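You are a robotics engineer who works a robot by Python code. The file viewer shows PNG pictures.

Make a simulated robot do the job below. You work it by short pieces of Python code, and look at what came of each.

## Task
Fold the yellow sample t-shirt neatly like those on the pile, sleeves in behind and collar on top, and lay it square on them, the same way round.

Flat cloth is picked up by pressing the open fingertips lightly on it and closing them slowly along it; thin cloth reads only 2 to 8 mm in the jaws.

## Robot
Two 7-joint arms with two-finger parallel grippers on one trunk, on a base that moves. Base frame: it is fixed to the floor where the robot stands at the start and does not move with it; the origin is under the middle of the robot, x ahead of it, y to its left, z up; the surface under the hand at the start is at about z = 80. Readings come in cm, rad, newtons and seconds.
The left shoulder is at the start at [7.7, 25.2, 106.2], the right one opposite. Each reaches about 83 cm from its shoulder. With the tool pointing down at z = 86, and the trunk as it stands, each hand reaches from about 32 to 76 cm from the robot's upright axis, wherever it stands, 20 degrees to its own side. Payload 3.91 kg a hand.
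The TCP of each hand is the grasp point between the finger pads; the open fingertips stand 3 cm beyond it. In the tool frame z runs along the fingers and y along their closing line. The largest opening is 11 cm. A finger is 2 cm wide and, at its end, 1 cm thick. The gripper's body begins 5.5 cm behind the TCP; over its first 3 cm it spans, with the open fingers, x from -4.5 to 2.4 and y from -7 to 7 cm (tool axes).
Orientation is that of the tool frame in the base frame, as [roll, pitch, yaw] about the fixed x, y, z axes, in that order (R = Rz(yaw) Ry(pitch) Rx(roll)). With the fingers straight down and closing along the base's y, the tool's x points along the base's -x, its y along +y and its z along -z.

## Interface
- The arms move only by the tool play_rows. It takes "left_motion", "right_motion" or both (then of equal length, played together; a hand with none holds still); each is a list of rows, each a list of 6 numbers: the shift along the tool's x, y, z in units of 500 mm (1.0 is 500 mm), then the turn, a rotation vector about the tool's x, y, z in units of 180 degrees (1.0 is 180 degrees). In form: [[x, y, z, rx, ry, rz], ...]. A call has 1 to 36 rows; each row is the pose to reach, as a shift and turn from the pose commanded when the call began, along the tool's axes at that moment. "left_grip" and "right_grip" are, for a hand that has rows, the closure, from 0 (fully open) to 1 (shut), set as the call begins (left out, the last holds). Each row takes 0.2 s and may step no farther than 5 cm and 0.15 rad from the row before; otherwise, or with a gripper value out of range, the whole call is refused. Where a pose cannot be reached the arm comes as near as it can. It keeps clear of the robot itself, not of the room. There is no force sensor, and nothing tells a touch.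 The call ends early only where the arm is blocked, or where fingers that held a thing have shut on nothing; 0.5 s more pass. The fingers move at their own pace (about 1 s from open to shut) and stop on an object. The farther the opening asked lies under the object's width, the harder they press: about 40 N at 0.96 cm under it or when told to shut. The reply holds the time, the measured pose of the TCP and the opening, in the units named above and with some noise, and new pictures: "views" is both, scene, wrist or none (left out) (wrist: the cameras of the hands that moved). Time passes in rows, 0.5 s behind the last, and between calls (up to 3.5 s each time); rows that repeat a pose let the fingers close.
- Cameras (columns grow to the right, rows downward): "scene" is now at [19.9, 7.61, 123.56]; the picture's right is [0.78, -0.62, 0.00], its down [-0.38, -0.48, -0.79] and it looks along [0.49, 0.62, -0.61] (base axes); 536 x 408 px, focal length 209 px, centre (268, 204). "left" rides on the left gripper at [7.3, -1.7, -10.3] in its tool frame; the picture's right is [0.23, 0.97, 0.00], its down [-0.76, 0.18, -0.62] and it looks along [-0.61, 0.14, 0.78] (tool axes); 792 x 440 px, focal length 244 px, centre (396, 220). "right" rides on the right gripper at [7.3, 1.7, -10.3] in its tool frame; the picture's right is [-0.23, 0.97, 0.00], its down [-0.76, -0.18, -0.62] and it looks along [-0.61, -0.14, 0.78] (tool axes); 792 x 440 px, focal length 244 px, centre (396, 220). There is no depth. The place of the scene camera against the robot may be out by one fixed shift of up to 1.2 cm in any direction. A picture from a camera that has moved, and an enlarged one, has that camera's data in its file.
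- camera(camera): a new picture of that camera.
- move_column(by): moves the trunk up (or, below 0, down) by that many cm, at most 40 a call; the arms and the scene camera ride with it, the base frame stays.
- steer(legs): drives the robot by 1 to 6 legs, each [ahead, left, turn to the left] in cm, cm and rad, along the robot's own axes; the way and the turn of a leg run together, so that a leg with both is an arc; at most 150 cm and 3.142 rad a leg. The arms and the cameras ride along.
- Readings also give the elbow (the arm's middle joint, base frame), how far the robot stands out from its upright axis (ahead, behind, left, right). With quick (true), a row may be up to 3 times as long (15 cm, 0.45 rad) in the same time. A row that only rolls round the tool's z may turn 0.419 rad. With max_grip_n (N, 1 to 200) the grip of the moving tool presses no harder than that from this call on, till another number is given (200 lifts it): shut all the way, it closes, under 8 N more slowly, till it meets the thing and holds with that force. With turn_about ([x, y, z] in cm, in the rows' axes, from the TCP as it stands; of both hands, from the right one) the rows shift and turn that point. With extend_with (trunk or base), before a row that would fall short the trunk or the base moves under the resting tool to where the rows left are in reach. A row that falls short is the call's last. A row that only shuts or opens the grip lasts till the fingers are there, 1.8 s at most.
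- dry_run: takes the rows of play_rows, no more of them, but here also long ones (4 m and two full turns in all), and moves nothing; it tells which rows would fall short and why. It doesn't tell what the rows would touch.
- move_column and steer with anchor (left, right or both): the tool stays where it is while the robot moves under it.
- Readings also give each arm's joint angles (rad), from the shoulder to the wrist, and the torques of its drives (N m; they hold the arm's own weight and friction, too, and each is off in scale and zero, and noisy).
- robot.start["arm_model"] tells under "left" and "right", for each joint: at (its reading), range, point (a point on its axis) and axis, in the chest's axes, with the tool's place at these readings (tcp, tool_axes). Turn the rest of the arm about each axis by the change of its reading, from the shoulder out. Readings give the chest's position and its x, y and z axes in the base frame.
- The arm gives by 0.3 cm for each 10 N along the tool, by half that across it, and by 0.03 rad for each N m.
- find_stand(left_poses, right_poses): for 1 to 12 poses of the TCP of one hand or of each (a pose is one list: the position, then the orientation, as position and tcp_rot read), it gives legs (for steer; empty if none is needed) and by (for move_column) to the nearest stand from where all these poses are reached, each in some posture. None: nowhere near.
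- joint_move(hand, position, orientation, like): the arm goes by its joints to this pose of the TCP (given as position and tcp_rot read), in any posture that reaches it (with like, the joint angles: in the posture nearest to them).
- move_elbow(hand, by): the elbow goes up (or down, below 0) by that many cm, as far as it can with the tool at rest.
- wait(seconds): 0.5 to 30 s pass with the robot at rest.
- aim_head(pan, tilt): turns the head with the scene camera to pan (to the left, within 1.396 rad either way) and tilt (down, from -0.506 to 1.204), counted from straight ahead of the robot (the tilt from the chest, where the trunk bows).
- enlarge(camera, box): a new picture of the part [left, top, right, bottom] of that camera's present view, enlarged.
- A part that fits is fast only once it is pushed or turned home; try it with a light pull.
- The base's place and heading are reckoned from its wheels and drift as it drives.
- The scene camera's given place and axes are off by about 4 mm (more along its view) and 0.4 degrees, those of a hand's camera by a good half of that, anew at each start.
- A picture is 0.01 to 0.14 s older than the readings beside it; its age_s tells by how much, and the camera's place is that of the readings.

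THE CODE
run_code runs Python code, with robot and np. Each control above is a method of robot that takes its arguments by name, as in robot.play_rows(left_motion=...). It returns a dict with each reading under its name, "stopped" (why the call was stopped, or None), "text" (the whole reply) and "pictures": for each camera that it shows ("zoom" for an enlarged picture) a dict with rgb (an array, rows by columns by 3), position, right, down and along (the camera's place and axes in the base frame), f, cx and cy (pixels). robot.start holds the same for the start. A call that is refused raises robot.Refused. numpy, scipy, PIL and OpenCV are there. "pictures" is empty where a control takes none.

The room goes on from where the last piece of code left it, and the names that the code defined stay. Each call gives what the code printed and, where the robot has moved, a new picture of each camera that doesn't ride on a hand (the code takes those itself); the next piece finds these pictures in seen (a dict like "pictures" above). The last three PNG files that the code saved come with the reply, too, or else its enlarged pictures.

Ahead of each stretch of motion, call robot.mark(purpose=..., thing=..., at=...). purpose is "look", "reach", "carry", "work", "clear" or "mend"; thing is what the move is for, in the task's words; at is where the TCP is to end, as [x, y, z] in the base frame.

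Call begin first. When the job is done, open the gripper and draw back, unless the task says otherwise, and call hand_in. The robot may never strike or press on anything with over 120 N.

Request:
begin()

```text
The code runs in /workdir/runs/start0.
time_s: 0.0
left_position: [37.89, 44.91, 106.41]
left_tcp_rot: [3.138, -0.009, 3.14]
left_opening: 11.0
left_joint angles: [0.66, 2.018, 0.188, 1.95, 2.094, -1.665, 0.421]
left_joint torques: [5.09, 16.8, 5.24, -4.49, 0.01, -0.27, 0.29]
left_elbow: [9.2, 54.99, 121.3]
right_position: [36.03, 5.34, 109.05]
right_tcp_rot: [-3.141, 0.007, -3.135]
right_opening: 11.0
right_joint angles: [2.525, 0.059, -1.29, 1.693, -1.141, 1.803, -1.408]
right_joint torques: [14.2, 0.93, 8.83, -3.9, 0.09, -0.05, -0.2]
right_elbow: [38.21, -24.31, 119.69]
trunk travel left (down, up): [-32.5, 18.9]
robot x, y, heading: [0.27, 0.07, -0.0]
stands out: [45.0, 31.0, 63.0, 32.0]
chest position: [6.01, 0.01, 107.29]
chest axes: [[0.8457, 0.0, -0.5337], [0.0, 1.0, 0.0], [0.5337, 0.0, 0.8457]]
head pan, tilt: [0.901, 0.656]
at 0 s; pictures: scene
```

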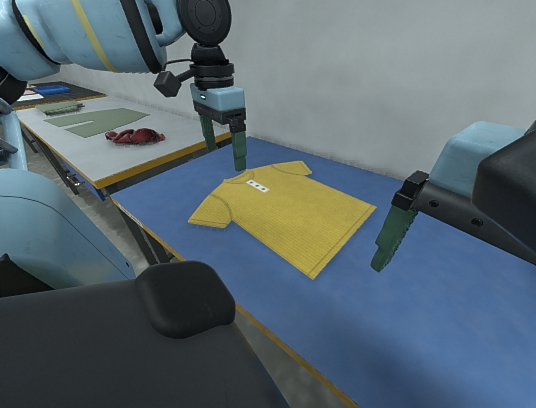

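```python
import json
from PIL import Image
print({k:(v if k not in ('pictures',) else None) for k,v in robot.start.items()})
def save(p,name,scale=1):
    im=Image.fromarray(p['rgb'])
    if scale!=1: im=im.resize((int(im.width*scale),int(im.height*scale)),Image.LANCZOS)
    im.save(name)
def info(p): return {k:(np.round(v,4).tolist() if k!='rgb' else v.shape) for k,v in p.items()}
L0=robot.camera(camera='left')['pictures']['left']; save(L0,'l0.png',1.5)
R0=robot.camera(camera='right')['pictures']['right']; save(R0,'r0.png',1.5)
S0=robot.camera(camera='scene')['pictures']['scene']; save(S0,'s0.png',2)
print(info(L0));print(info(R0));print(info(S0))
```

```text
{'stopped': None, 'text': 'time_s: 0.0\nleft_position: [37.89, 44.91, 106.41]\nleft_tcp_rot: [3.138, -0.009, 3.14]\nleft_opening: 11.0\nleft_joint angles: [0.66, 2.018, 0.188, 1.95, 2.094, -1.665, 0.421]\nleft_joint torques: [5.09, 16.8, 5.24, -4.49, 0.01, -0.27, 0.29]\nleft_elbow: [9.2, 54.99, 121.3]\nright_position: [36.03, 5.34, 109.05]\nright_tcp_rot: [-3.141, 0.007, -3.135]\nright_opening: 11.0\nright_joint angles: [2.525, 0.059, -1.29, 1.693, -1.141, 1.803, -1.408]\nright_joint torques: [14.2, 0.93, 8.83, -3.9, 0.09, -0.05, -0.2]\nright_elbow: [38.21, -24.31, 119.69]\ntrunk travel left (down, up): [-32.5, 18.9]\nrobot x, y, heading: [0.27, 0.07, -0.0]\nstands out: [45.0, 31.0, 63.0, 32.0]\nchest position: [6.01, 0.01, 107.29]\nchest axes: [[0.8457, 0.0, -0.5337], [0.0, 1.0, 0.0], [0.5337, 0.0, 0.8457]]\nhead pan, tilt: [0.901, 0.656]', 'time_s': 0.0, 'left_position': [37.89, 44.91, 106.41], 'left_tcp_rot': [3.138, -0.009, 3.14], 'left_opening': 11.0, 'left_joint angles': [0.66, 2.018, 0.188, 1.95, 2.094, -1.665, 0.421], 'left_joint torques': [5.09, 16.8, 5.24, -4.49, 0.01, -0.27, 0.29], 'left_elbow': [9.2,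 54.99, 121.3], 'right_position': [36.03, 5.34, 109.05], 'right_tcp_rot': [-3.141, 0.007, -3.135], 'right_opening': 11.0, 'right_joint angles': [2.525, 0.059, -1.29, 1.693, -1.141, 1.803, -1.408], 'right_joint torques': [14.2, 0.93, 8.83, -3.9, 0.09, -0.05, -0.2], 'right_elbow': [38.21, -24.31, 119.69], 'trunk travel left (down, up)': [-32.5, 18.9], 'robot x, y, heading': [0.27, 0.07, -0.0], 'stands out': [45.0, 31.0, 63.0, 32.0], 'chest position': [6.01, 0.01, 107.29], 'chest axes': [[0.8457, 0.0, -0.5337], [0.0, 1.0, 0.0], [0.5337, 0.0, 0.8457]], 'head pan, tilt': [0.901, 0.656], 'pictures': None, 'arm_model': {'left': {'at': [0.65991, 2.01812, 0.18762, 1.94971, 2.0937, -1.6647, 0.42115], 'range': [[-1.15192, 2.96706], [-0.40143, 2.56563], [-2.56563, 2.56563], [0.03491, 2.51327], [-2.86234, 2.86234], [-2.00713, 2.00713], [-3.00197, 3.00197]], 'point': [[2.0, 18.2, 0.0], [2.0, 25.2, 0.0], [-0.65, 34.2, 3.41], [-4.81, 54.96, 13.58], [2.31, 53.37, 20.82], [17.42, 44.84, 32.45], [20.32, 44.86, 27.77]], 'axis': [[0.0, -1.0, 0.0], [0.79, 0.0, 0.6131], [0.2652, -0.9016, -0.3417], [0.6905, 0.4249, -0.5854], [-0.7233, 0.4085, -0.5567], [-0.3471, -0.9121, -0.2183], [-0.5264, -0.0032, 0.8502]], 'slides': [False, False, False, False, False, False, False], 'tcp': [27.43, 44.9, 16.29], 'tool_axes': [[-0.8502, 0.0013, -0.5264], [-0.0006, 1.0, 0.0034], [0.5264, 0.0032, -0.8502]]}, 'right': {'at': [2.52567, 0.06004, -1.28927, 1.69314, -1.14075, 1.80345, -1.40848], 'range': [[-1.15192, 2.96706], [-0.40143, 2.56563], [-2.56563, 2.56563], [0.03491, 2.51327], [-2.86234, 2.86234], [-2.00713, 2.00713], [-3.00197, 3.00197]], 'point': [[2.0, -18.2, 0.0], [2.0, -25.2, 0.0], [7.76, -25.8, 8.13], [20.61, -24.32, 27.74], [19.68, -14.72, 31.29], [14.2, 5.31, 33.52], [17.17, 5.32, 28.89]], 'axis': [[0.0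, -1.0, 0.0], [0.8162, 0.0, -0.5777], [0.5767, -0.06, 0.8148], [-0.7937, -0.2773, 0.5413], [-0.2623, 0.9591, 0.1067], [-0.8297, -0.1678, -0.5323], [0.5399, 0.0009, -0.8418]], 'slides': [False, False, False, False, False, False, False], 'tcp': [24.46, 5.33, 17.52], 'tool_axes': [[-0.8417, -0.0062, -0.5399], [-0.0057, 1.0, -0.0026], [0.5399, 0.0009, -0.8418]]}}}
{'position': [30.73, 43.23, 116.84], 'right': [-0.2251, 0.9743, 0.0054], 'down': [0.7672, 0.1738, 0.6173], 'along': [0.6006, 0.1431, -0.7867], 'f': 243.8, 'cx': 396.0, 'cy': 220.0, 'age_s': 0.044, 'rgb': (440, 792, 3)}
{'position': [28.59, 7.13, 119.26], 'right': [0.2218, 0.975, 0.0029], 'down': [0.758, -0.1743, 0.6285], 'along': [0.6134, -0.1372, -0.7778], 'f': 243.8, 'cx': 396.0, 'cy': 220.0, 'age_s': 0.04, 'rgb': (440, 792, 3)}
{'position': [19.9, 7.61, 123.56], 'right': [0.784, -0.6208, 0.0], 'down': [-0.3787, -0.4783, -0.7924], 'along': [0.4919, 0.6212, -0.6101], 'f': 209.4, 'cx': 268.0, 'cy': 204.0, 'age_s': 0.04, 'rgb': (408, 536, 3)}
at 0 s; pictures: l0.png, r0.png, s0.png
```

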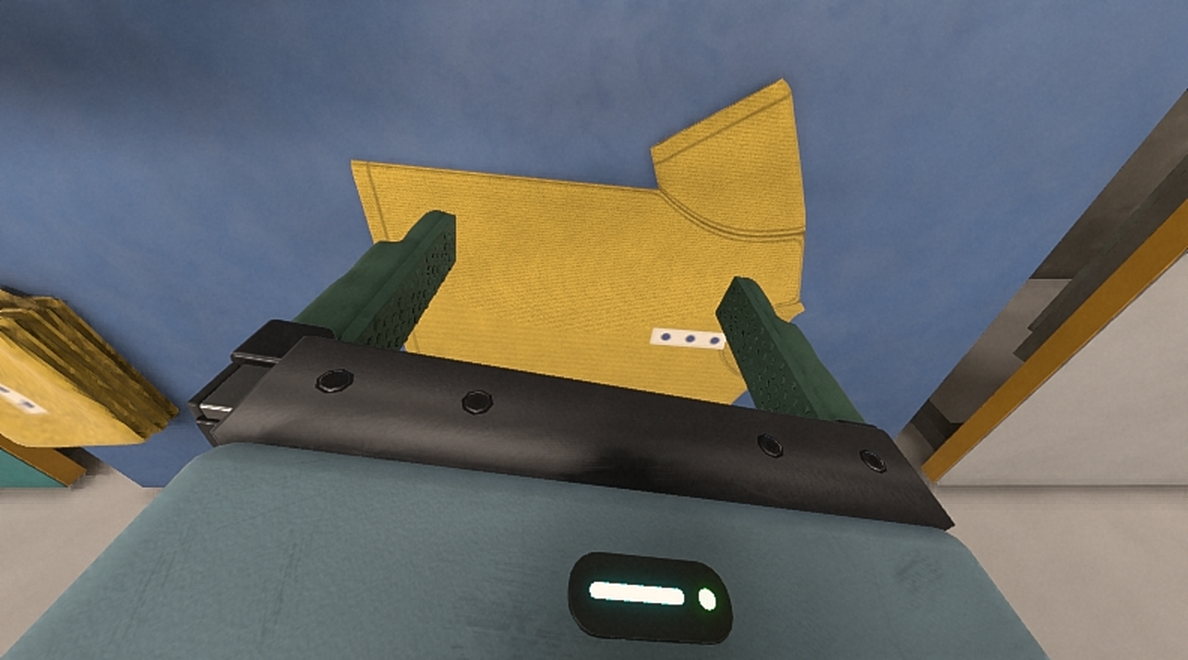

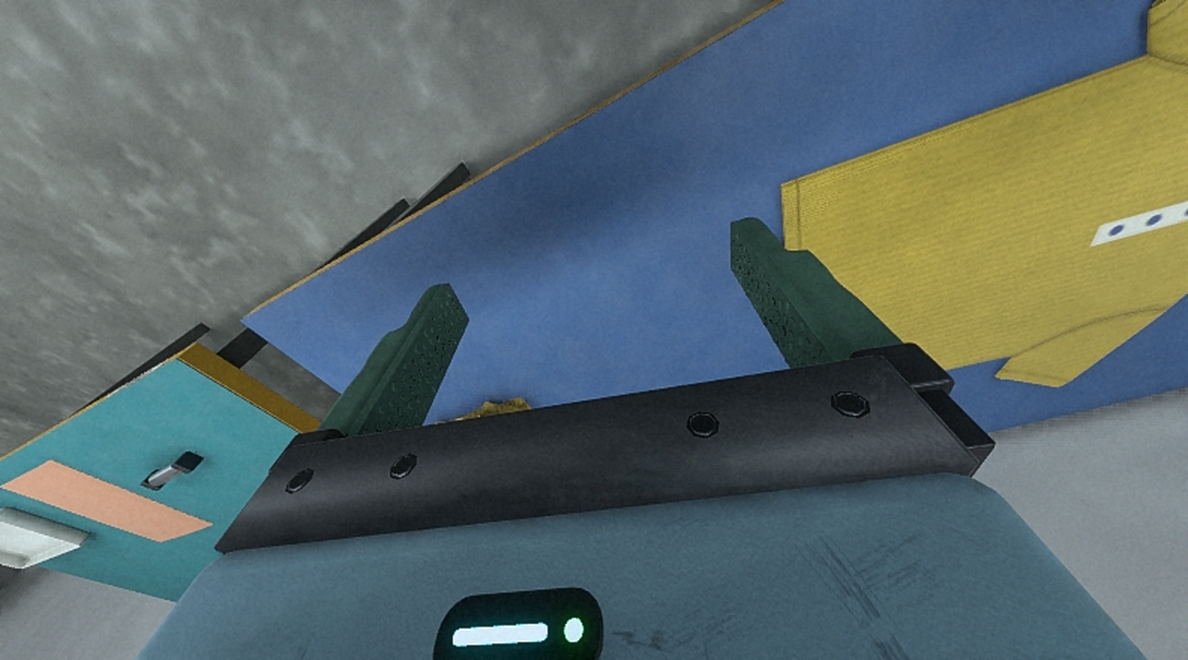

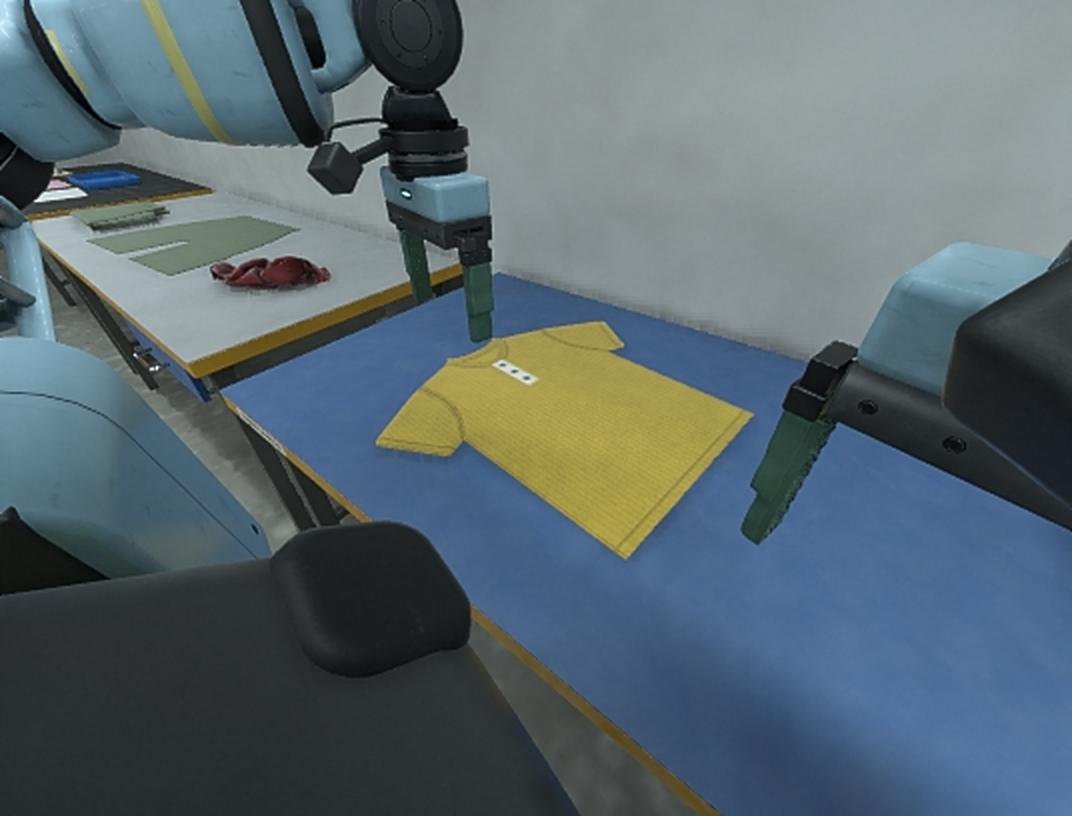

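```python
def ray(p,u,v):
    d=np.array(p['along'])+np.array(p['right'])*(u-p['cx'])/p['f']+np.array(p['down'])*(v-p['cy'])/p['f']
    return np.array(p['position']),d
def hit(p,u,v,z=80.0):
    o,d=ray(p,u,v); return o+d*(z-o[2])/d[2]
def proj(p,P):
    q=np.array(P,float)-np.array(p['position']); zz=q@np.array(p['along'])
    return np.array([p['cx']+p['f']*(q@np.array(p['right']))/zz,p['cy']+p['f']*(q@np.array(p['down']))/zz])
for n,(u,v) in dict(hemN=(627,559),hemF=(753,414),slN1=(376,444),slN2=(451,456),pitN=(464,440),slF1=(604,322),slF2=(624,347)).items():
    print(n,hit(S0,u/2,v/2).round(1))
for n,(u,v) in dict(hemN=(351,160),slN1=(784,79),slN2=(651,150),pitN=(659,190),pile=(180,410)).items():
    print(n,hit(L0,u/1.5,v/1.5).round(1))
print(hit(R0,781/1.5,184/1.5))
robot.mark(purpose='look',thing='pile of folded shirts',at=[36,5.3,109])
r=robot.aim_head(pan=-0.2,tilt=0.7)
S1=r['pictures']['scene']; save(S1,'s1.png',2); print(info(S1))
```

```text
hemN [45.5 22.9 80. ]
hemF [82.5 28.1 80. ]
slN1 [30.2 60.1 80. ]
slN2 [37.9 50.6 80. ]
pitN [41.2 52.5 80. ]
slF1 [87.8 67.8 80. ]
slF2 [82.6 57.  80. ]
hemN [44.2 23.2 80. ]
slN1 [29.4 59.4 80. ]
slN2 [37.1 50.3 80. ]
pitN [40.3 52.2 80. ]
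pile [88.  -8.4 80. ]
[44.80242922 23.60054433 80.        ]
{'position': [23.19, -1.89, 123.13], 'right': [-0.1989, -0.98, 0.0], 'down': [-0.6319, 0.1283, -0.7643], 'along': [0.7491, -0.1521, -0.6448], 'f': 209.4, 'cx': 268.0, 'cy': 204.0, 'age_s': 0.041, 'rgb': (408, 536, 3)}
at 2 s; pictures: scene, s1.png
```

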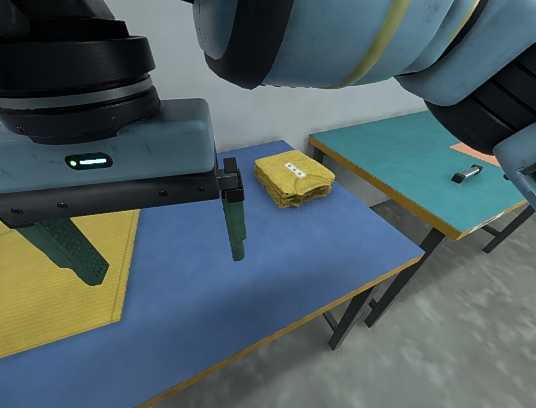

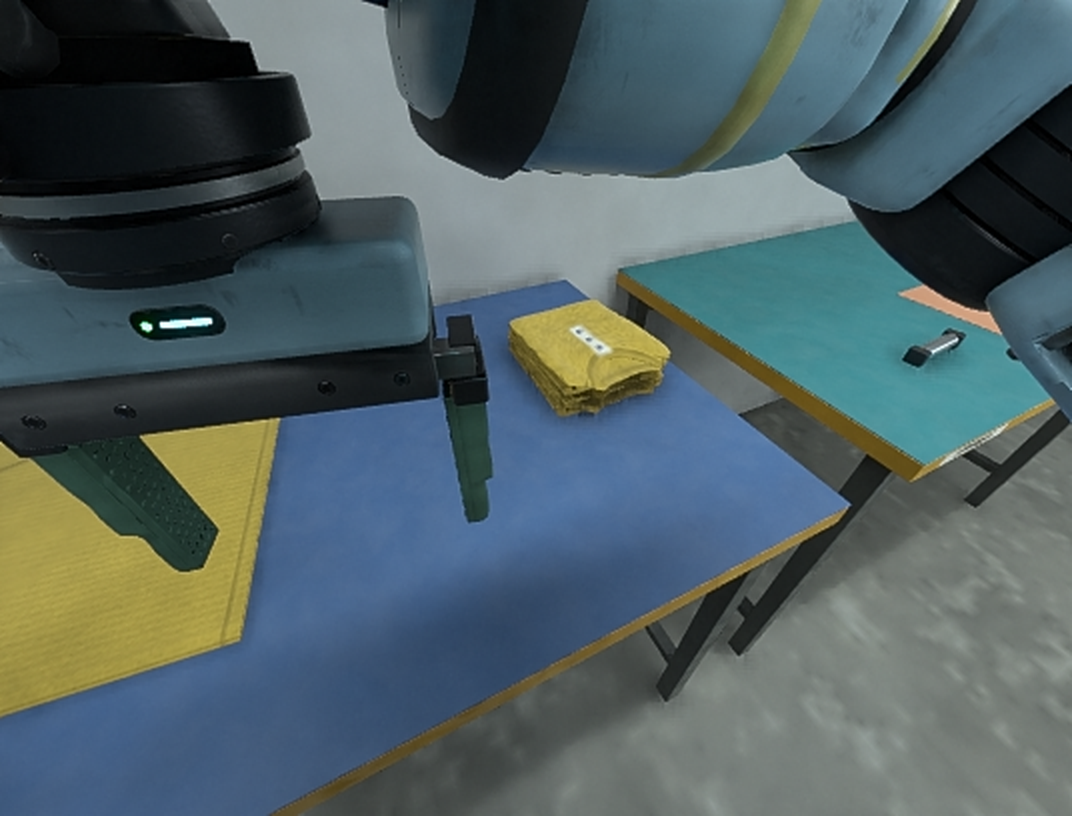

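```python
Z1=robot.enlarge(camera='scene',box=[245,135,345,215])['pictures']['zoom']; print(info(Z1)); save(Z1,'z1.png',2)
Z2=robot.enlarge(camera='left',box=[0,170,160,320])['pictures']['zoom']; print(info(Z2)); save(Z2,'z2.png',2)
```

```text
{'position': [23.19, -1.89, 123.13], 'right': [-0.1989, -0.98, 0.0], 'down': [-0.6319, 0.1283, -0.7643], 'along': [0.7491, -0.1521, -0.6448], 'f': 1068.1, 'cx': 130.3, 'cy': 351.9, 'age_s': 0.041, 'rgb': (408, 536, 3)}
{'position': [30.73, 43.23, 116.84], 'right': [-0.2251, 0.9743, 0.0054], 'down': [0.7672, 0.1739, 0.6173], 'along': [0.6006, 0.1431, -0.7867], 'f': 715.2, 'cx': 1161.6, 'cy': 146.7, 'age_s': 0.044, 'rgb': (440, 792, 3)}
at 2 s; pictures: z1.png, z2.png
```

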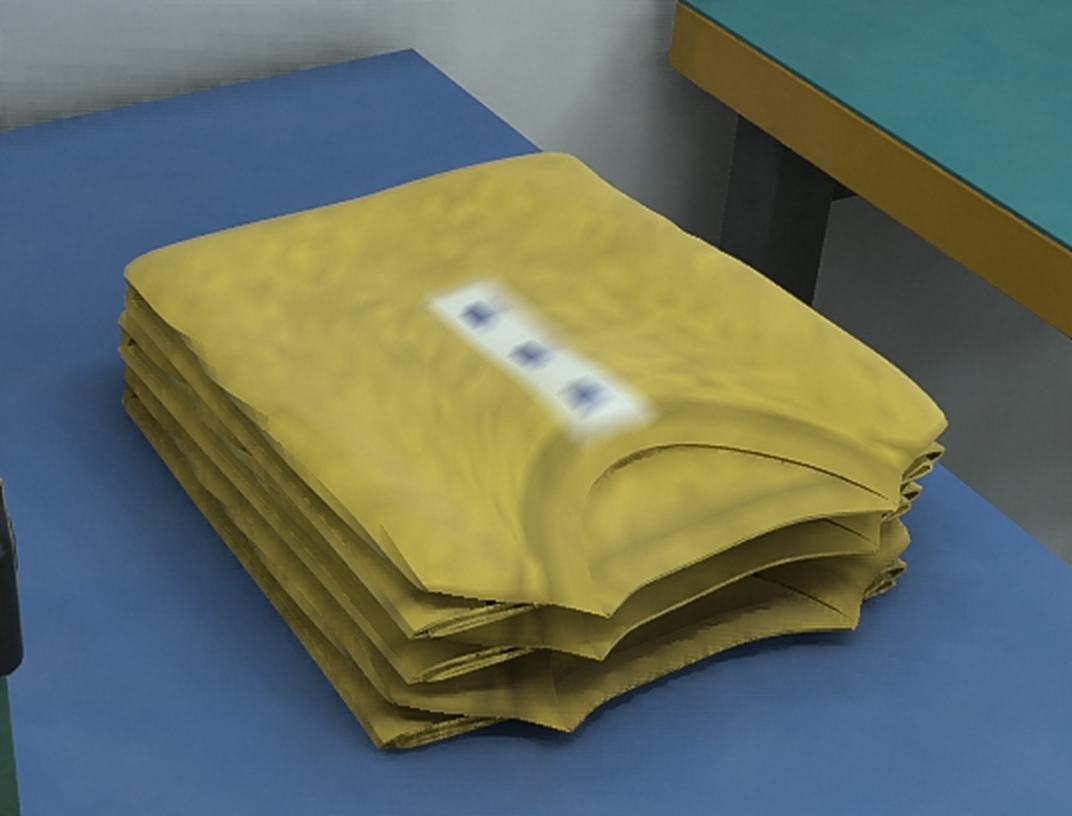

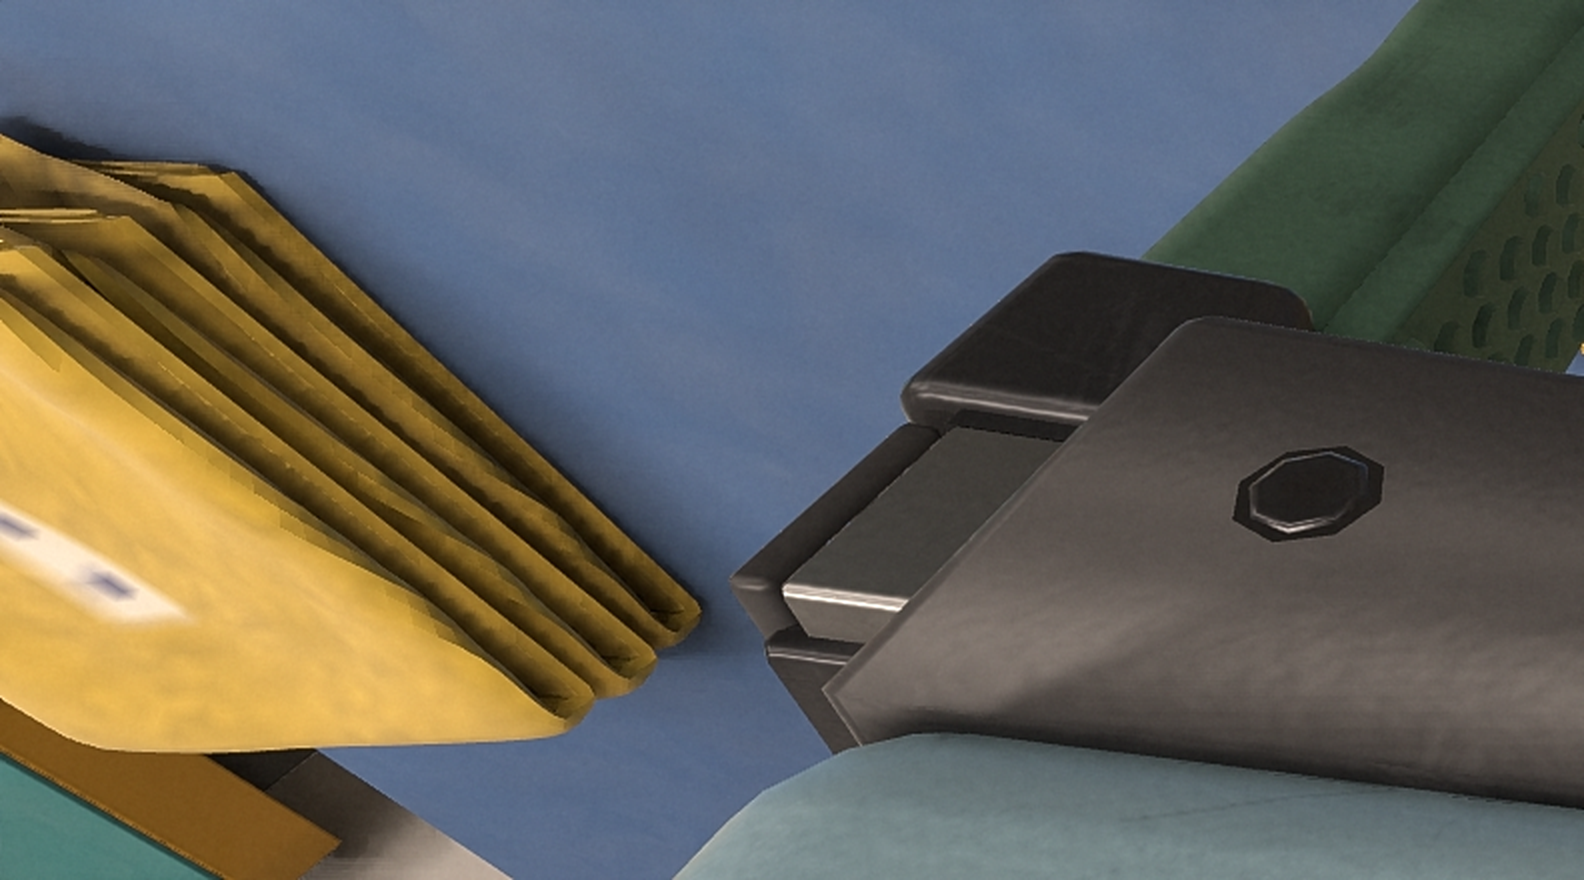

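```python
def tri(*obs):
    A=np.zeros((3,3));b=np.zeros(3)
    for p,u,v in obs:
        o,d=ray(p,u,v); d=d/np.linalg.norm(d); M=np.eye(3)-np.outer(d,d); A+=M;b+=M@o
    X=np.linalg.solve(A,b)
    return X.round(2),[np.round(proj(p,X)-[u,v],1) for p,u,v in obs]
print('hemN',tri((S0,627/2,559/2),(L0,351/1.5,160/1.5),(R0,781/1.5,184/1.5),(S1,241/2,641/2)))
print('slN1',tri((S0,376/2,444/2),(L0,784/1.5,79/1.5)))
print('slN2',tri((S0,451/2,456/2),(L0,651/1.5,150/1.5)))
print('pile bottom near-left',tri((Z1,385/2,750/2),(Z2,237/2,171/2)))
print('pile bottom far-left',tri((Z1,124/2,405/2),(Z2,700/2,615/2)))
print('pile top far-left',tri((Z1,125/2,270/2),(Z2,575/2,725/2)))
print('pile top near-left',tri((Z1,428/2,590/2),(Z2,5/2,290/2)))
print('button3',tri((Z1,480/2,315/2),(Z2,112/2,587/2)))
for z in (85,86,87):
  print(z,[hit(Z1,u/2,v/2,z).round(1) for u,v in [(125,270),(570,153),(946,420),(428,590),(610,613),(897,508),(480,315),(587,395)]])
print([hit(Z1,u/2,v/2,80).round(1) for u,v in [(124,405),(385,750),(572,730),(858,628),(905,570),(412,48)]])
print('table',[hit(S1,u/2,v/2,80).round(1) for u,v in [(849,505),(565,280),(275,812),(436,305)]],[hit(S0,u/2,v/2,80).round(1) for u,v in [(220,390),(497,272),(718,812)]])
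```

```text
hemN (array([44.79, 23.03, 80.07]), [array([-2.5,  1. ]), array([-1. ,  4.3]), array([-3.6,  0.9]), array([-2.3,  0.6])])
slN1 (array([29.68, 58.78, 81.2 ]), [array([-0.8,  0.1]), array([-1.7,  1.9])])
slN2 (array([37.3 , 50.11, 80.6 ]), [array([-1.1,  0.4]), array([-1.4,  2.4])])
pile bottom near-left (array([ 70.41, -15.47,  78.95]), [array([ 1.2, 12.3]), array([-5.4, 11.4])])
pile bottom far-left (array([ 90.95, -10.49,  79.4 ]), [array([1.2, 9.6]), array([-4.4,  8.9])])
pile top far-left (array([ 91.29, -10.82,  84.65]), [array([ 1.5, 12.5]), array([-6.8, 12.1])])
pile top near-left (array([ 71.5 , -16.86,  84.12]), [array([ 1.3, 12.8]), array([-7.4, 12.5])])
button3 (array([ 86.03, -22.6 ,  84.45]), [array([ 1.1, 12.5]), array([-8.5, 12.6])])
85 [array([ 92.5, -10.9,  85. ]), array([ 98.4, -29.7,  85. ]), array([ 77.2, -35.8,  85. ]), array([ 71.6, -16.8,  85. ]), array([ 69.5, -21.7,  85. ]), array([ 72.8, -32.1,  85. ]), array([ 86.8, -22.7,  85. ]), array([ 81. , -24.8,  85. ])]
86 [array([ 90.7, -10.7,  86. ]), array([ 96.4, -29. ,  86. ]), array([ 75.8, -34.9,  86. ]), array([ 70.3, -16.4,  86. ]), array([ 68.3, -21.2,  86. ]), array([ 71.5, -31.3,  86. ]), array([ 85.1, -22.2,  86. ]), array([ 79.5, -24.2,  86. ])]
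87 [array([ 88.9, -10.4,  87. ]), array([ 94.5, -28.3,  87. ]), array([ 74.3, -34.1,  87. ]), array([ 69.1, -16. ,  87. ]), array([ 67.1, -20.6,  87. ]), array([ 70.2, -30.5,  87. ]), array([ 83.5, -21.6,  87. ]), array([ 78. , -23.6,  87. ])]
[array([ 91.4, -10.5,  80. ]), array([ 70.4, -15.4,  80. ]), array([ 70.2, -21.2,  80. ]), array([ 73.2, -32. ,  80. ]), array([ 75.8, -34.8,  80. ]), array([120.9, -29.3,  80. ])]
table [array([ 47. , -46.8,  80. ]), array([120.6, -29.1,  80. ]), array([31.4, 16.3, 80. ]), array([113.1,   2.9,  80. ])] [array([13.6, 91.6, 80. ]), array([ 86.8, 110.6,  80. ]), array([34.7,  4.1, 80. ])]
at 2 s; pictures: none, as the robot has not moved
```

```python
Z3=robot.enlarge(camera='left',box=[400,140,580,280])['pictures']['zoom']; save(Z3,'z3.png',2)
Z4=robot.enlarge(camera='left',box=[215,85,335,165])['pictures']['zoom']; save(Z4,'z4.png',2)
Z5=robot.enlarge(camera='right',box=[500,90,792,280])['pictures']['zoom']; save(Z5,'z5.png',2)
```

```text
at 2 s; pictures: z3.png, z4.png, z5.png
```

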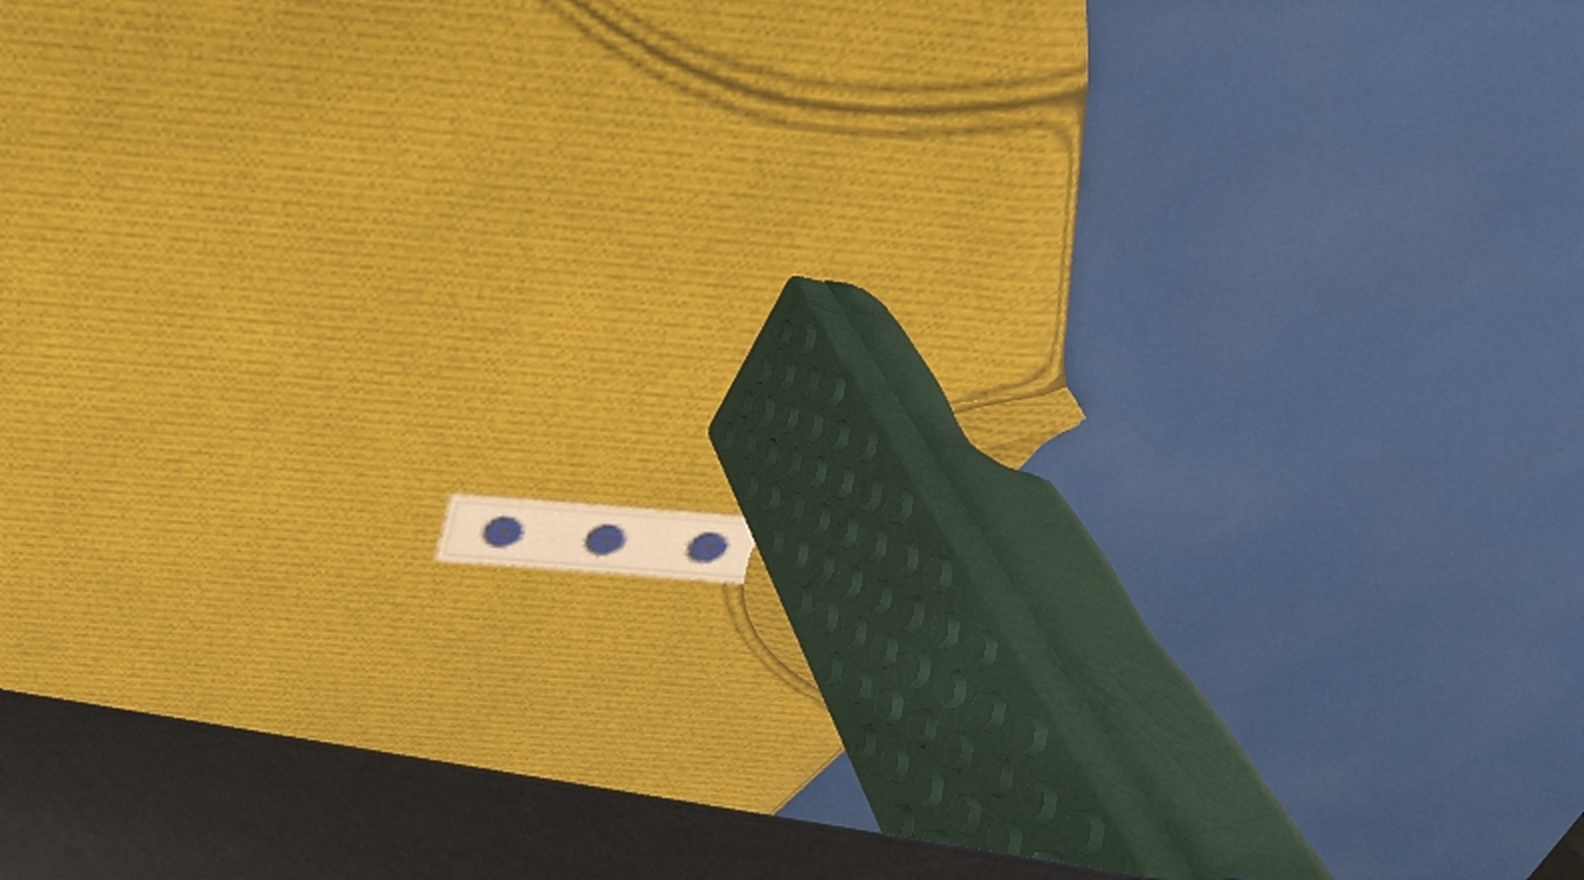

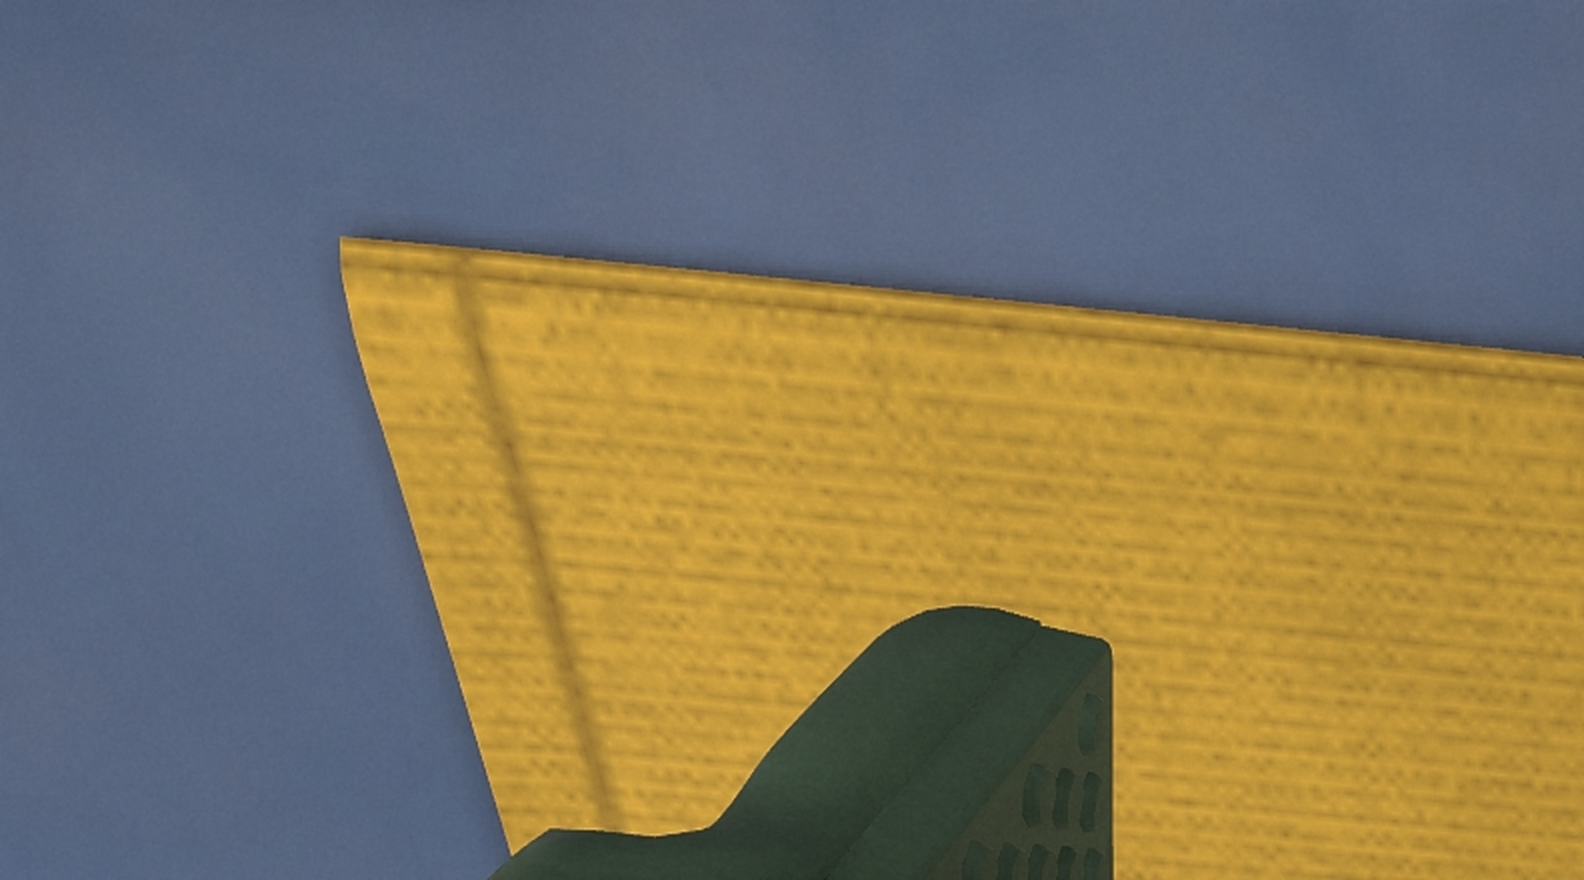

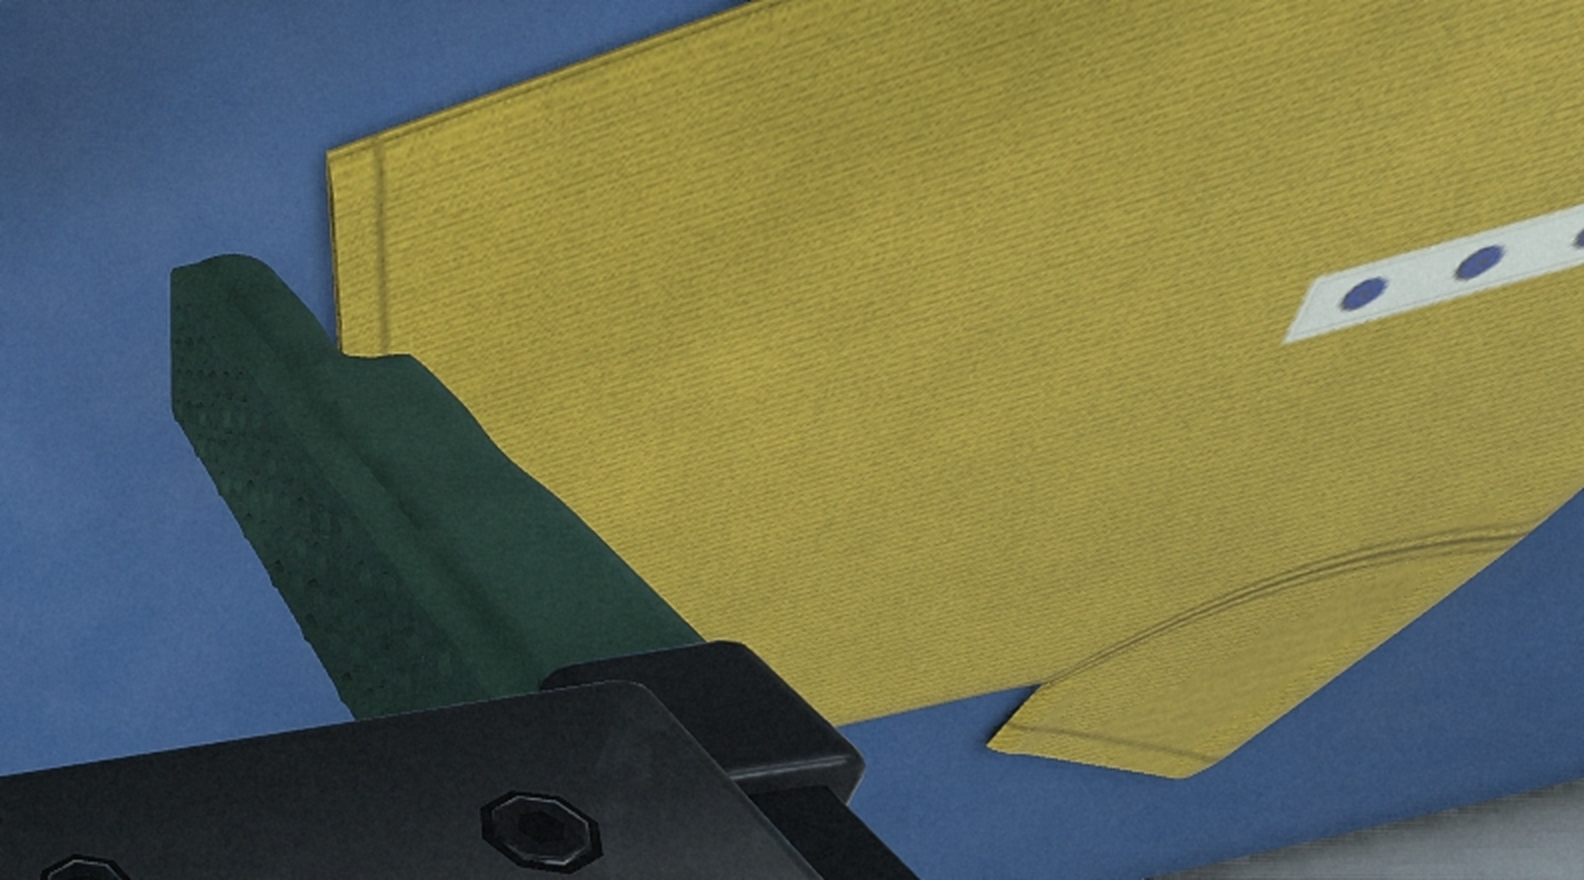

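```python
import cv2
def ortho(p,z=80.4,x0=20,x1=110,y0=-45,y1=90,s=8,grid=True,frame=None):
    # image: up = +x, left = +y ; frame=(origin xy, angle)
    xs=np.arange(x1,x0,-1/s); ys=np.arange(y1,y0,-1/s)
    Y,X=np.meshgrid(ys,xs)
    if frame is not None:
        o,a=frame; X,Y=o[0]+X*np.cos(a)-Y*np.sin(a),o[1]+X*np.sin(a)+Y*np.cos(a)
    P=np.stack([X,Y,np.full_like(X,z)],-1)-np.array(p['position'])
    zz=P@np.array(p['along']); zz=np.where(zz>1e-3,zz,1e-3)
    u=p['cx']+p['f']*(P@np.array(p['right']))/zz-0.5; v=p['cy']+p['f']*(P@np.array(p['down']))/zz-0.5
    im=cv2.remap(np.ascontiguousarray(p['rgb']),u.astype(np.float32),v.astype(np.float32),cv2.INTER_CUBIC)
    if grid:
        ov=im.copy()
        for x in range(int(np.ceil(x0/5))*5,int(x1)+1,5):
            r=int(round((x1-x)*s)); cv2.line(ov,(0,r),(im.shape[1],r),(255,255,255) if x%10==0 else (0,0,0),1)
        for y in range(int(np.ceil(y0/5))*5,int(y1)+1,5):
            c=int(round((y1-y)*s)); cv2.line(ov,(c,0),(c,im.shape[0]),(255,255,255) if y%10==0 else (0,0,0),1)
        im=cv2.addWeighted(im,0.75,ov,0.25,0)
        for x in range(int(np.ceil(x0/10))*10,int(x1)+1,10):
            cv2.putText(im,str(x),(2,int((x1-x)*s)-2),0,0.45,(255,80,80),1)
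        for y in range(int(np.ceil(y0/10))*10,int(y1)+1,10):
            cv2.putText(im,str(y),(int((y1-y)*s)+2,12),0,0.45,(255,80,80),1)
    return im
Image.fromarray(ortho(S0,x0=20,x1=95,y0=10,y1=85,s=12)).save('o1.png')
Image.fromarray(ortho(L0,x0=20,x1=95,y0=10,y1=85,s=12)).save('o2.png')
Image.fromarray(ortho(R0,x0=20,x1=95,y0=10,y1=85,s=12)).save('o3.png')
```

```text
at 2 s; pictures: o1.png, o2.png, o3.png
```

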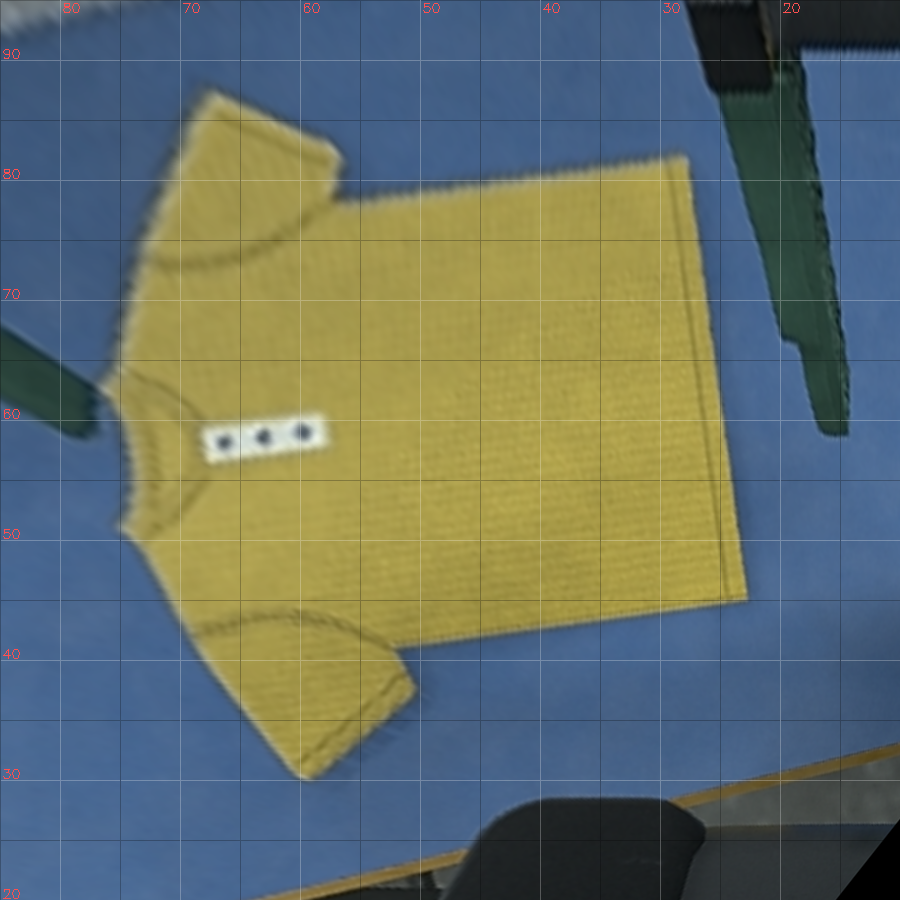

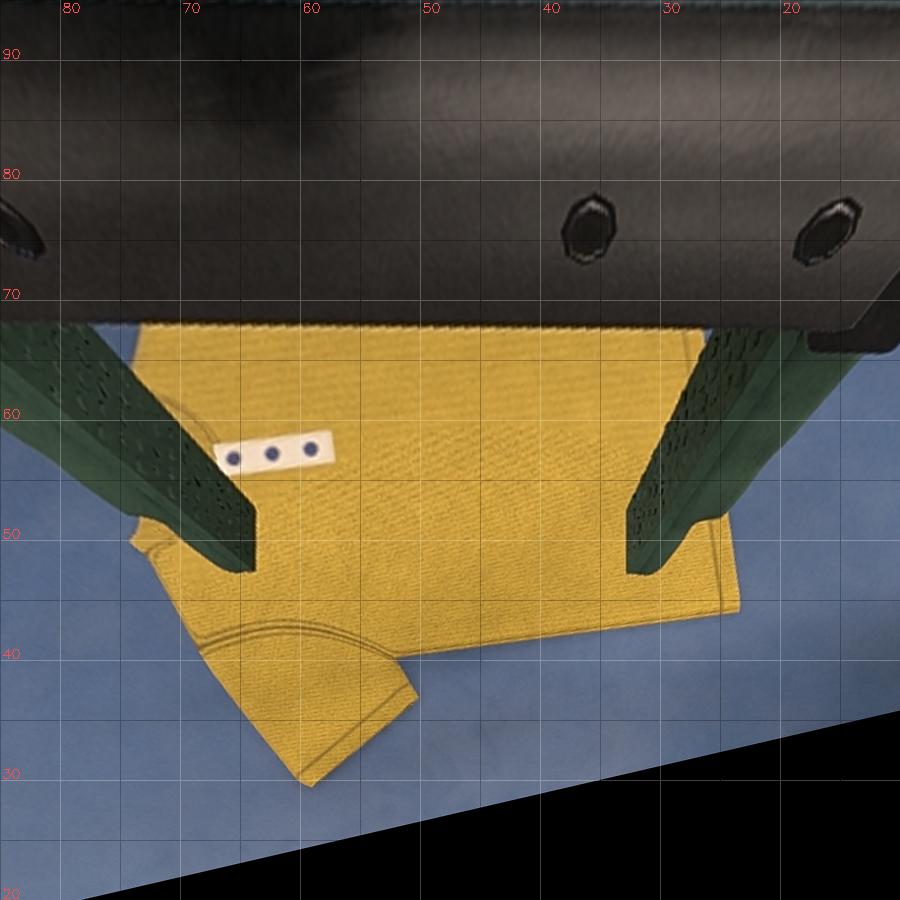

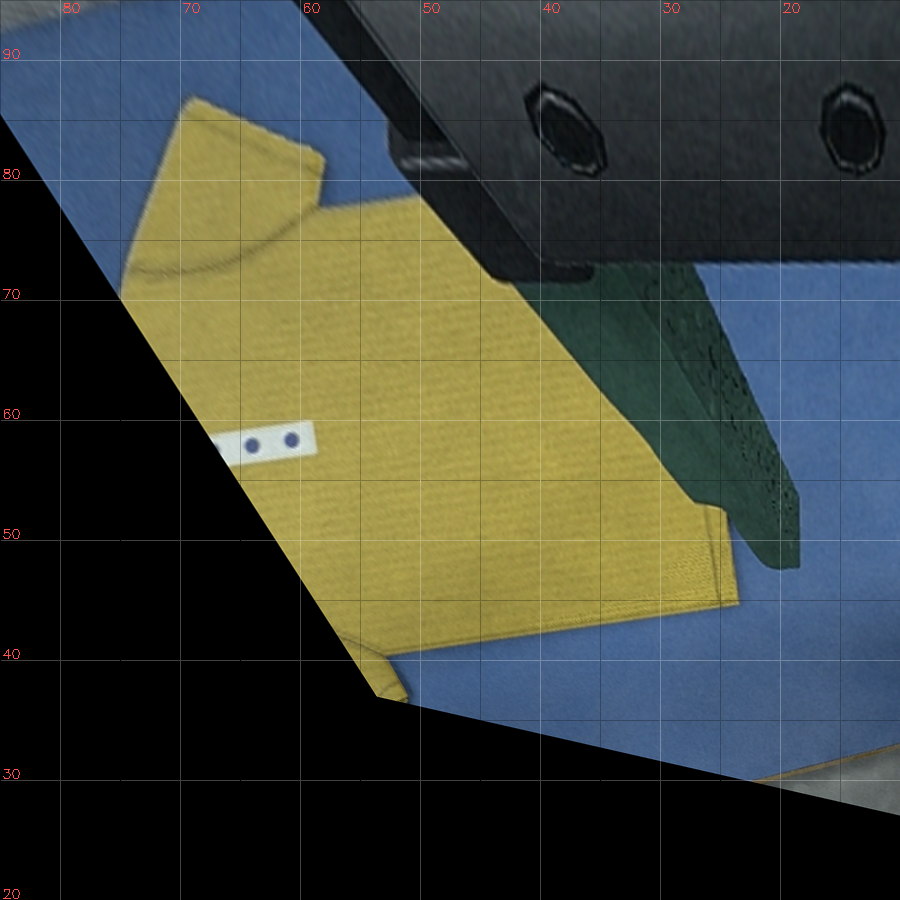

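```python
from scipy.spatial.transform import Rotation as Rot
def Rz(a): return Rot.from_euler('z',a).as_matrix()
def rv(ax,a): ax=np.array(ax,float); return Rot.from_rotvec(ax/np.linalg.norm(ax)*a).as_matrix()
RD=np.diag([-1.,1,-1])
def eul(R): return Rot.from_matrix(R).as_euler('xyz')
def mat(e): return Rot.from_euler('xyz',e).as_matrix()
def pose(p,R): return [float(x) for x in p]+[float(x) for x in eul(R)]
d2r=np.pi/180
# pile frame
aP=16*d2r; nP=np.array([np.cos(aP),np.sin(aP),0]); tP=np.array([-np.sin(aP),np.cos(aP),0])
cre=np.array([94.2,-20.1,0])
for tilt in (0,25,45):
  for side in (0,20):
    out=[]
    for sgn in (1,-1):
        R=Rz(aP+sgn*np.pi/2*(-1))@RD   # camera outward
        R=rv(tP,tilt*d2r)@rv(nP,-sgn*side*d2r)@R
        p=cre+sgn*8*tP+[0,0,88]-3*R[:,2]
        out.append(pose(p,R))
    r=robot.find_stand(left_poses=[out[0]],right_poses=[out[1]])
    print(tilt,side,np.round(R[:,2],2),r['text'])
```

```text
0 0 [ 0.  0. -1.] legs: [[37.5, -7.5, 0.0]]
by: 10.0
0 20 [-0.09  0.33 -0.94] legs: [[37.5, -7.5, 0.0]]
by: 10.0
25 0 [-0.41 -0.12 -0.91] legs: None
by: None
25 20 [-0.48  0.22 -0.85] legs: None
by: None
45 0 [-0.68 -0.19 -0.71] legs: None
by: None
45 20 [-0.73  0.15 -0.66] legs: None
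by: None
at 2 s; pictures: scene
```

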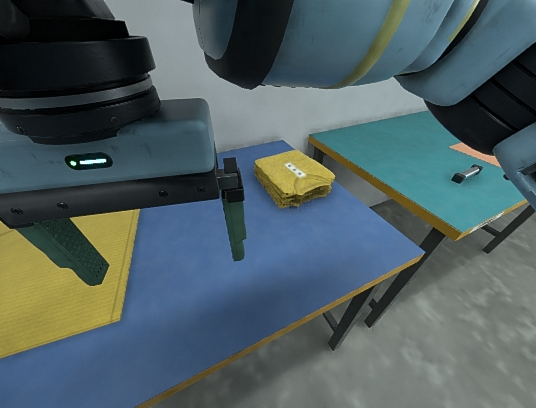

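```python
for x in (70,80,90,100,110,120,130):
    r=robot.find_stand(right_poses=[pose([x,-10,91],RD)])
    print(x,r['text'].replace('\n',' '))
for x in (70,80,90,100,110,120,130):
    r=robot.find_stand(right_poses=[pose([x,-10,91],rv([0,1,0],-45*d2r)@RD)])
    print('tilt',x,r['text'].replace('\n',' '))
for y in (20,40,60):
    r=robot.find_stand(left_poses=[pose([95,y,91],RD)])
    print('L',y,r['text'].replace('\n',' '))
AM=robot.start['arm_model']
for h in AM:
    P=np.array(AM[h]['point']); print(np.linalg.norm(P[3]-P[1]),np.linalg.norm(P[5]-P[3]),np.linalg.norm(np.array(AM[h]['tcp'])-P[5]))
```

```text
70 legs: [[15.0, 0.0, 0.0]] by: 0.0
80 legs: [[22.5, 7.5, 0.0]] by: 0.0
90 legs: [[30.0, 0.0, 0.0], [0.0, 0.0, 0.262]] by: 0.0
100 legs: [[37.5, -7.5, 0.0], [0.0, 0.0, 0.524]] by: 10.0
110 legs: [[30.0, -7.5, 0.0], [0.0, 0.0, 1.047]] by: 10.0
120 legs: None by: None
130 legs: None by: None
tilt 70 legs: [] by: 0.0
tilt 80 legs: [[15.0, 0.0, 0.0]] by: 0.0
tilt 90 legs: [[22.5, 0.0, 0.0]] by: 0.0
tilt 100 legs: [[22.5, 7.5, 0.0], [0.0, 0.0, 0.262]] by: 0.0
tilt 110 legs: [[30.0, 0.0, 0.0], [0.0, 0.0, 0.524]] by: 10.0
tilt 120 legs: [[30.0, -7.5, 0.0], [0.0, 0.0, 1.047]] by: 10.0
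tilt 130 legs: None by: None
L 20 legs: [[37.5, -7.5, 0.0]] by: 10.0
L 40 legs: [[30.0, 15.0, 0.0], [0.0, 0.0, -0.262]] by: 10.0
L 60 legs: [[30.0, 15.0, 0.0], [0.0, 0.0, -0.262]] by: 10.0
33.413322193400646 30.865258787186608 19.009189882790906
33.41577621423749 30.861519729268032 19.007051323127428
at 2 s; pictures: scene
```

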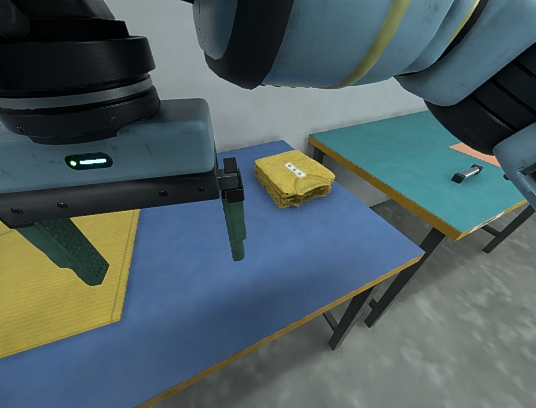

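```python
for p in ([-100,-60,91],[-140,-10,91],[0,-130,91],[0,-160,91],[50,120,91],[60,90,91]):
    r=robot.find_stand(right_poses=[pose(p,RD)])
    print(p,r['text'].replace('\n',' '))
for lift in (0,):
  for tilt in (0,10,20,30,45):
   for back in (0,10,20):
    out=[]
    for sgn in (1,-1):
        R=Rz(aP+sgn*np.pi/2*(-1))@RD   # camera outward
        R=rv(tP,tilt*d2r)@rv(nP,-sgn*25*d2r)@R
        p=cre-back*nP+sgn*8*tP+[0,0,88]-3*R[:,2]
        out.append(pose(p,R))
    r=robot.find_stand(left_poses=[out[0]],right_poses=[out[1]])
    print(tilt,back,np.round(R[:,2],2),r['text'].replace('\n',' '))
```

```text
[-100, -60, 91] legs: [[-60.0, -22.5, 0.0]] by: 0.0
[-140, -10, 91] legs: [[-97.5, 7.5, 0.0]] by: 0.0
[0, -130, 91] legs: [[0.0, -60.0, 0.0]] by: 0.0
[0, -160, 91] legs: [[0.0, -90.0, 0.0]] by: 0.0
[50, 120, 91] legs: [[-15.0, 82.5, 0.0], [0.0, 0.0, 1.571]] by: 0.0
[60, 90, 91] legs: [[15.0, 52.5, 0.0], [0.0, 0.0, 1.047]] by: 10.0
0 0 [-0.12  0.41 -0.91] legs: [[37.5, -7.5, 0.0]] by: 10.0
0 10 [-0.12  0.41 -0.91] legs: [[37.5, -7.5, 0.0]] by: 10.0
0 20 [-0.12  0.41 -0.91] legs: [[22.5, -7.5, 0.0]] by: 0.0
10 0 [-0.27  0.36 -0.89] legs: [[37.5, -7.5, 0.0]] by: 10.0
10 10 [-0.27  0.36 -0.89] legs: [[37.5, -7.5, 0.0]] by: 10.0
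10 20 [-0.27  0.36 -0.89] legs: [[30.0, 0.0, 0.0]] by: 10.0
20 0 [-0.41  0.32 -0.85] legs: None by: None
20 10 [-0.41  0.32 -0.85] legs: [[37.5, -7.5, 0.0]] by: 10.0
20 20 [-0.41  0.32 -0.85] legs: [[30.0, -7.5, 0.0]] by: 10.0
30 0 [-0.55  0.28 -0.78] legs: None by: None
30 10 [-0.55  0.28 -0.78] legs: [[37.5, -7.5, 0.0]] by: 10.0
30 20 [-0.55  0.28 -0.78] legs: [[37.5, -7.5, 0.0]] by: 10.0
45 0 [-0.73  0.23 -0.64] legs: None by: None
45 10 [-0.73  0.23 -0.64] legs: None by: None
45 20 [-0.73  0.23 -0.64] legs: [[37.5, -7.5, 0.0]] by: 10.0
at 2 s; pictures: scene
```

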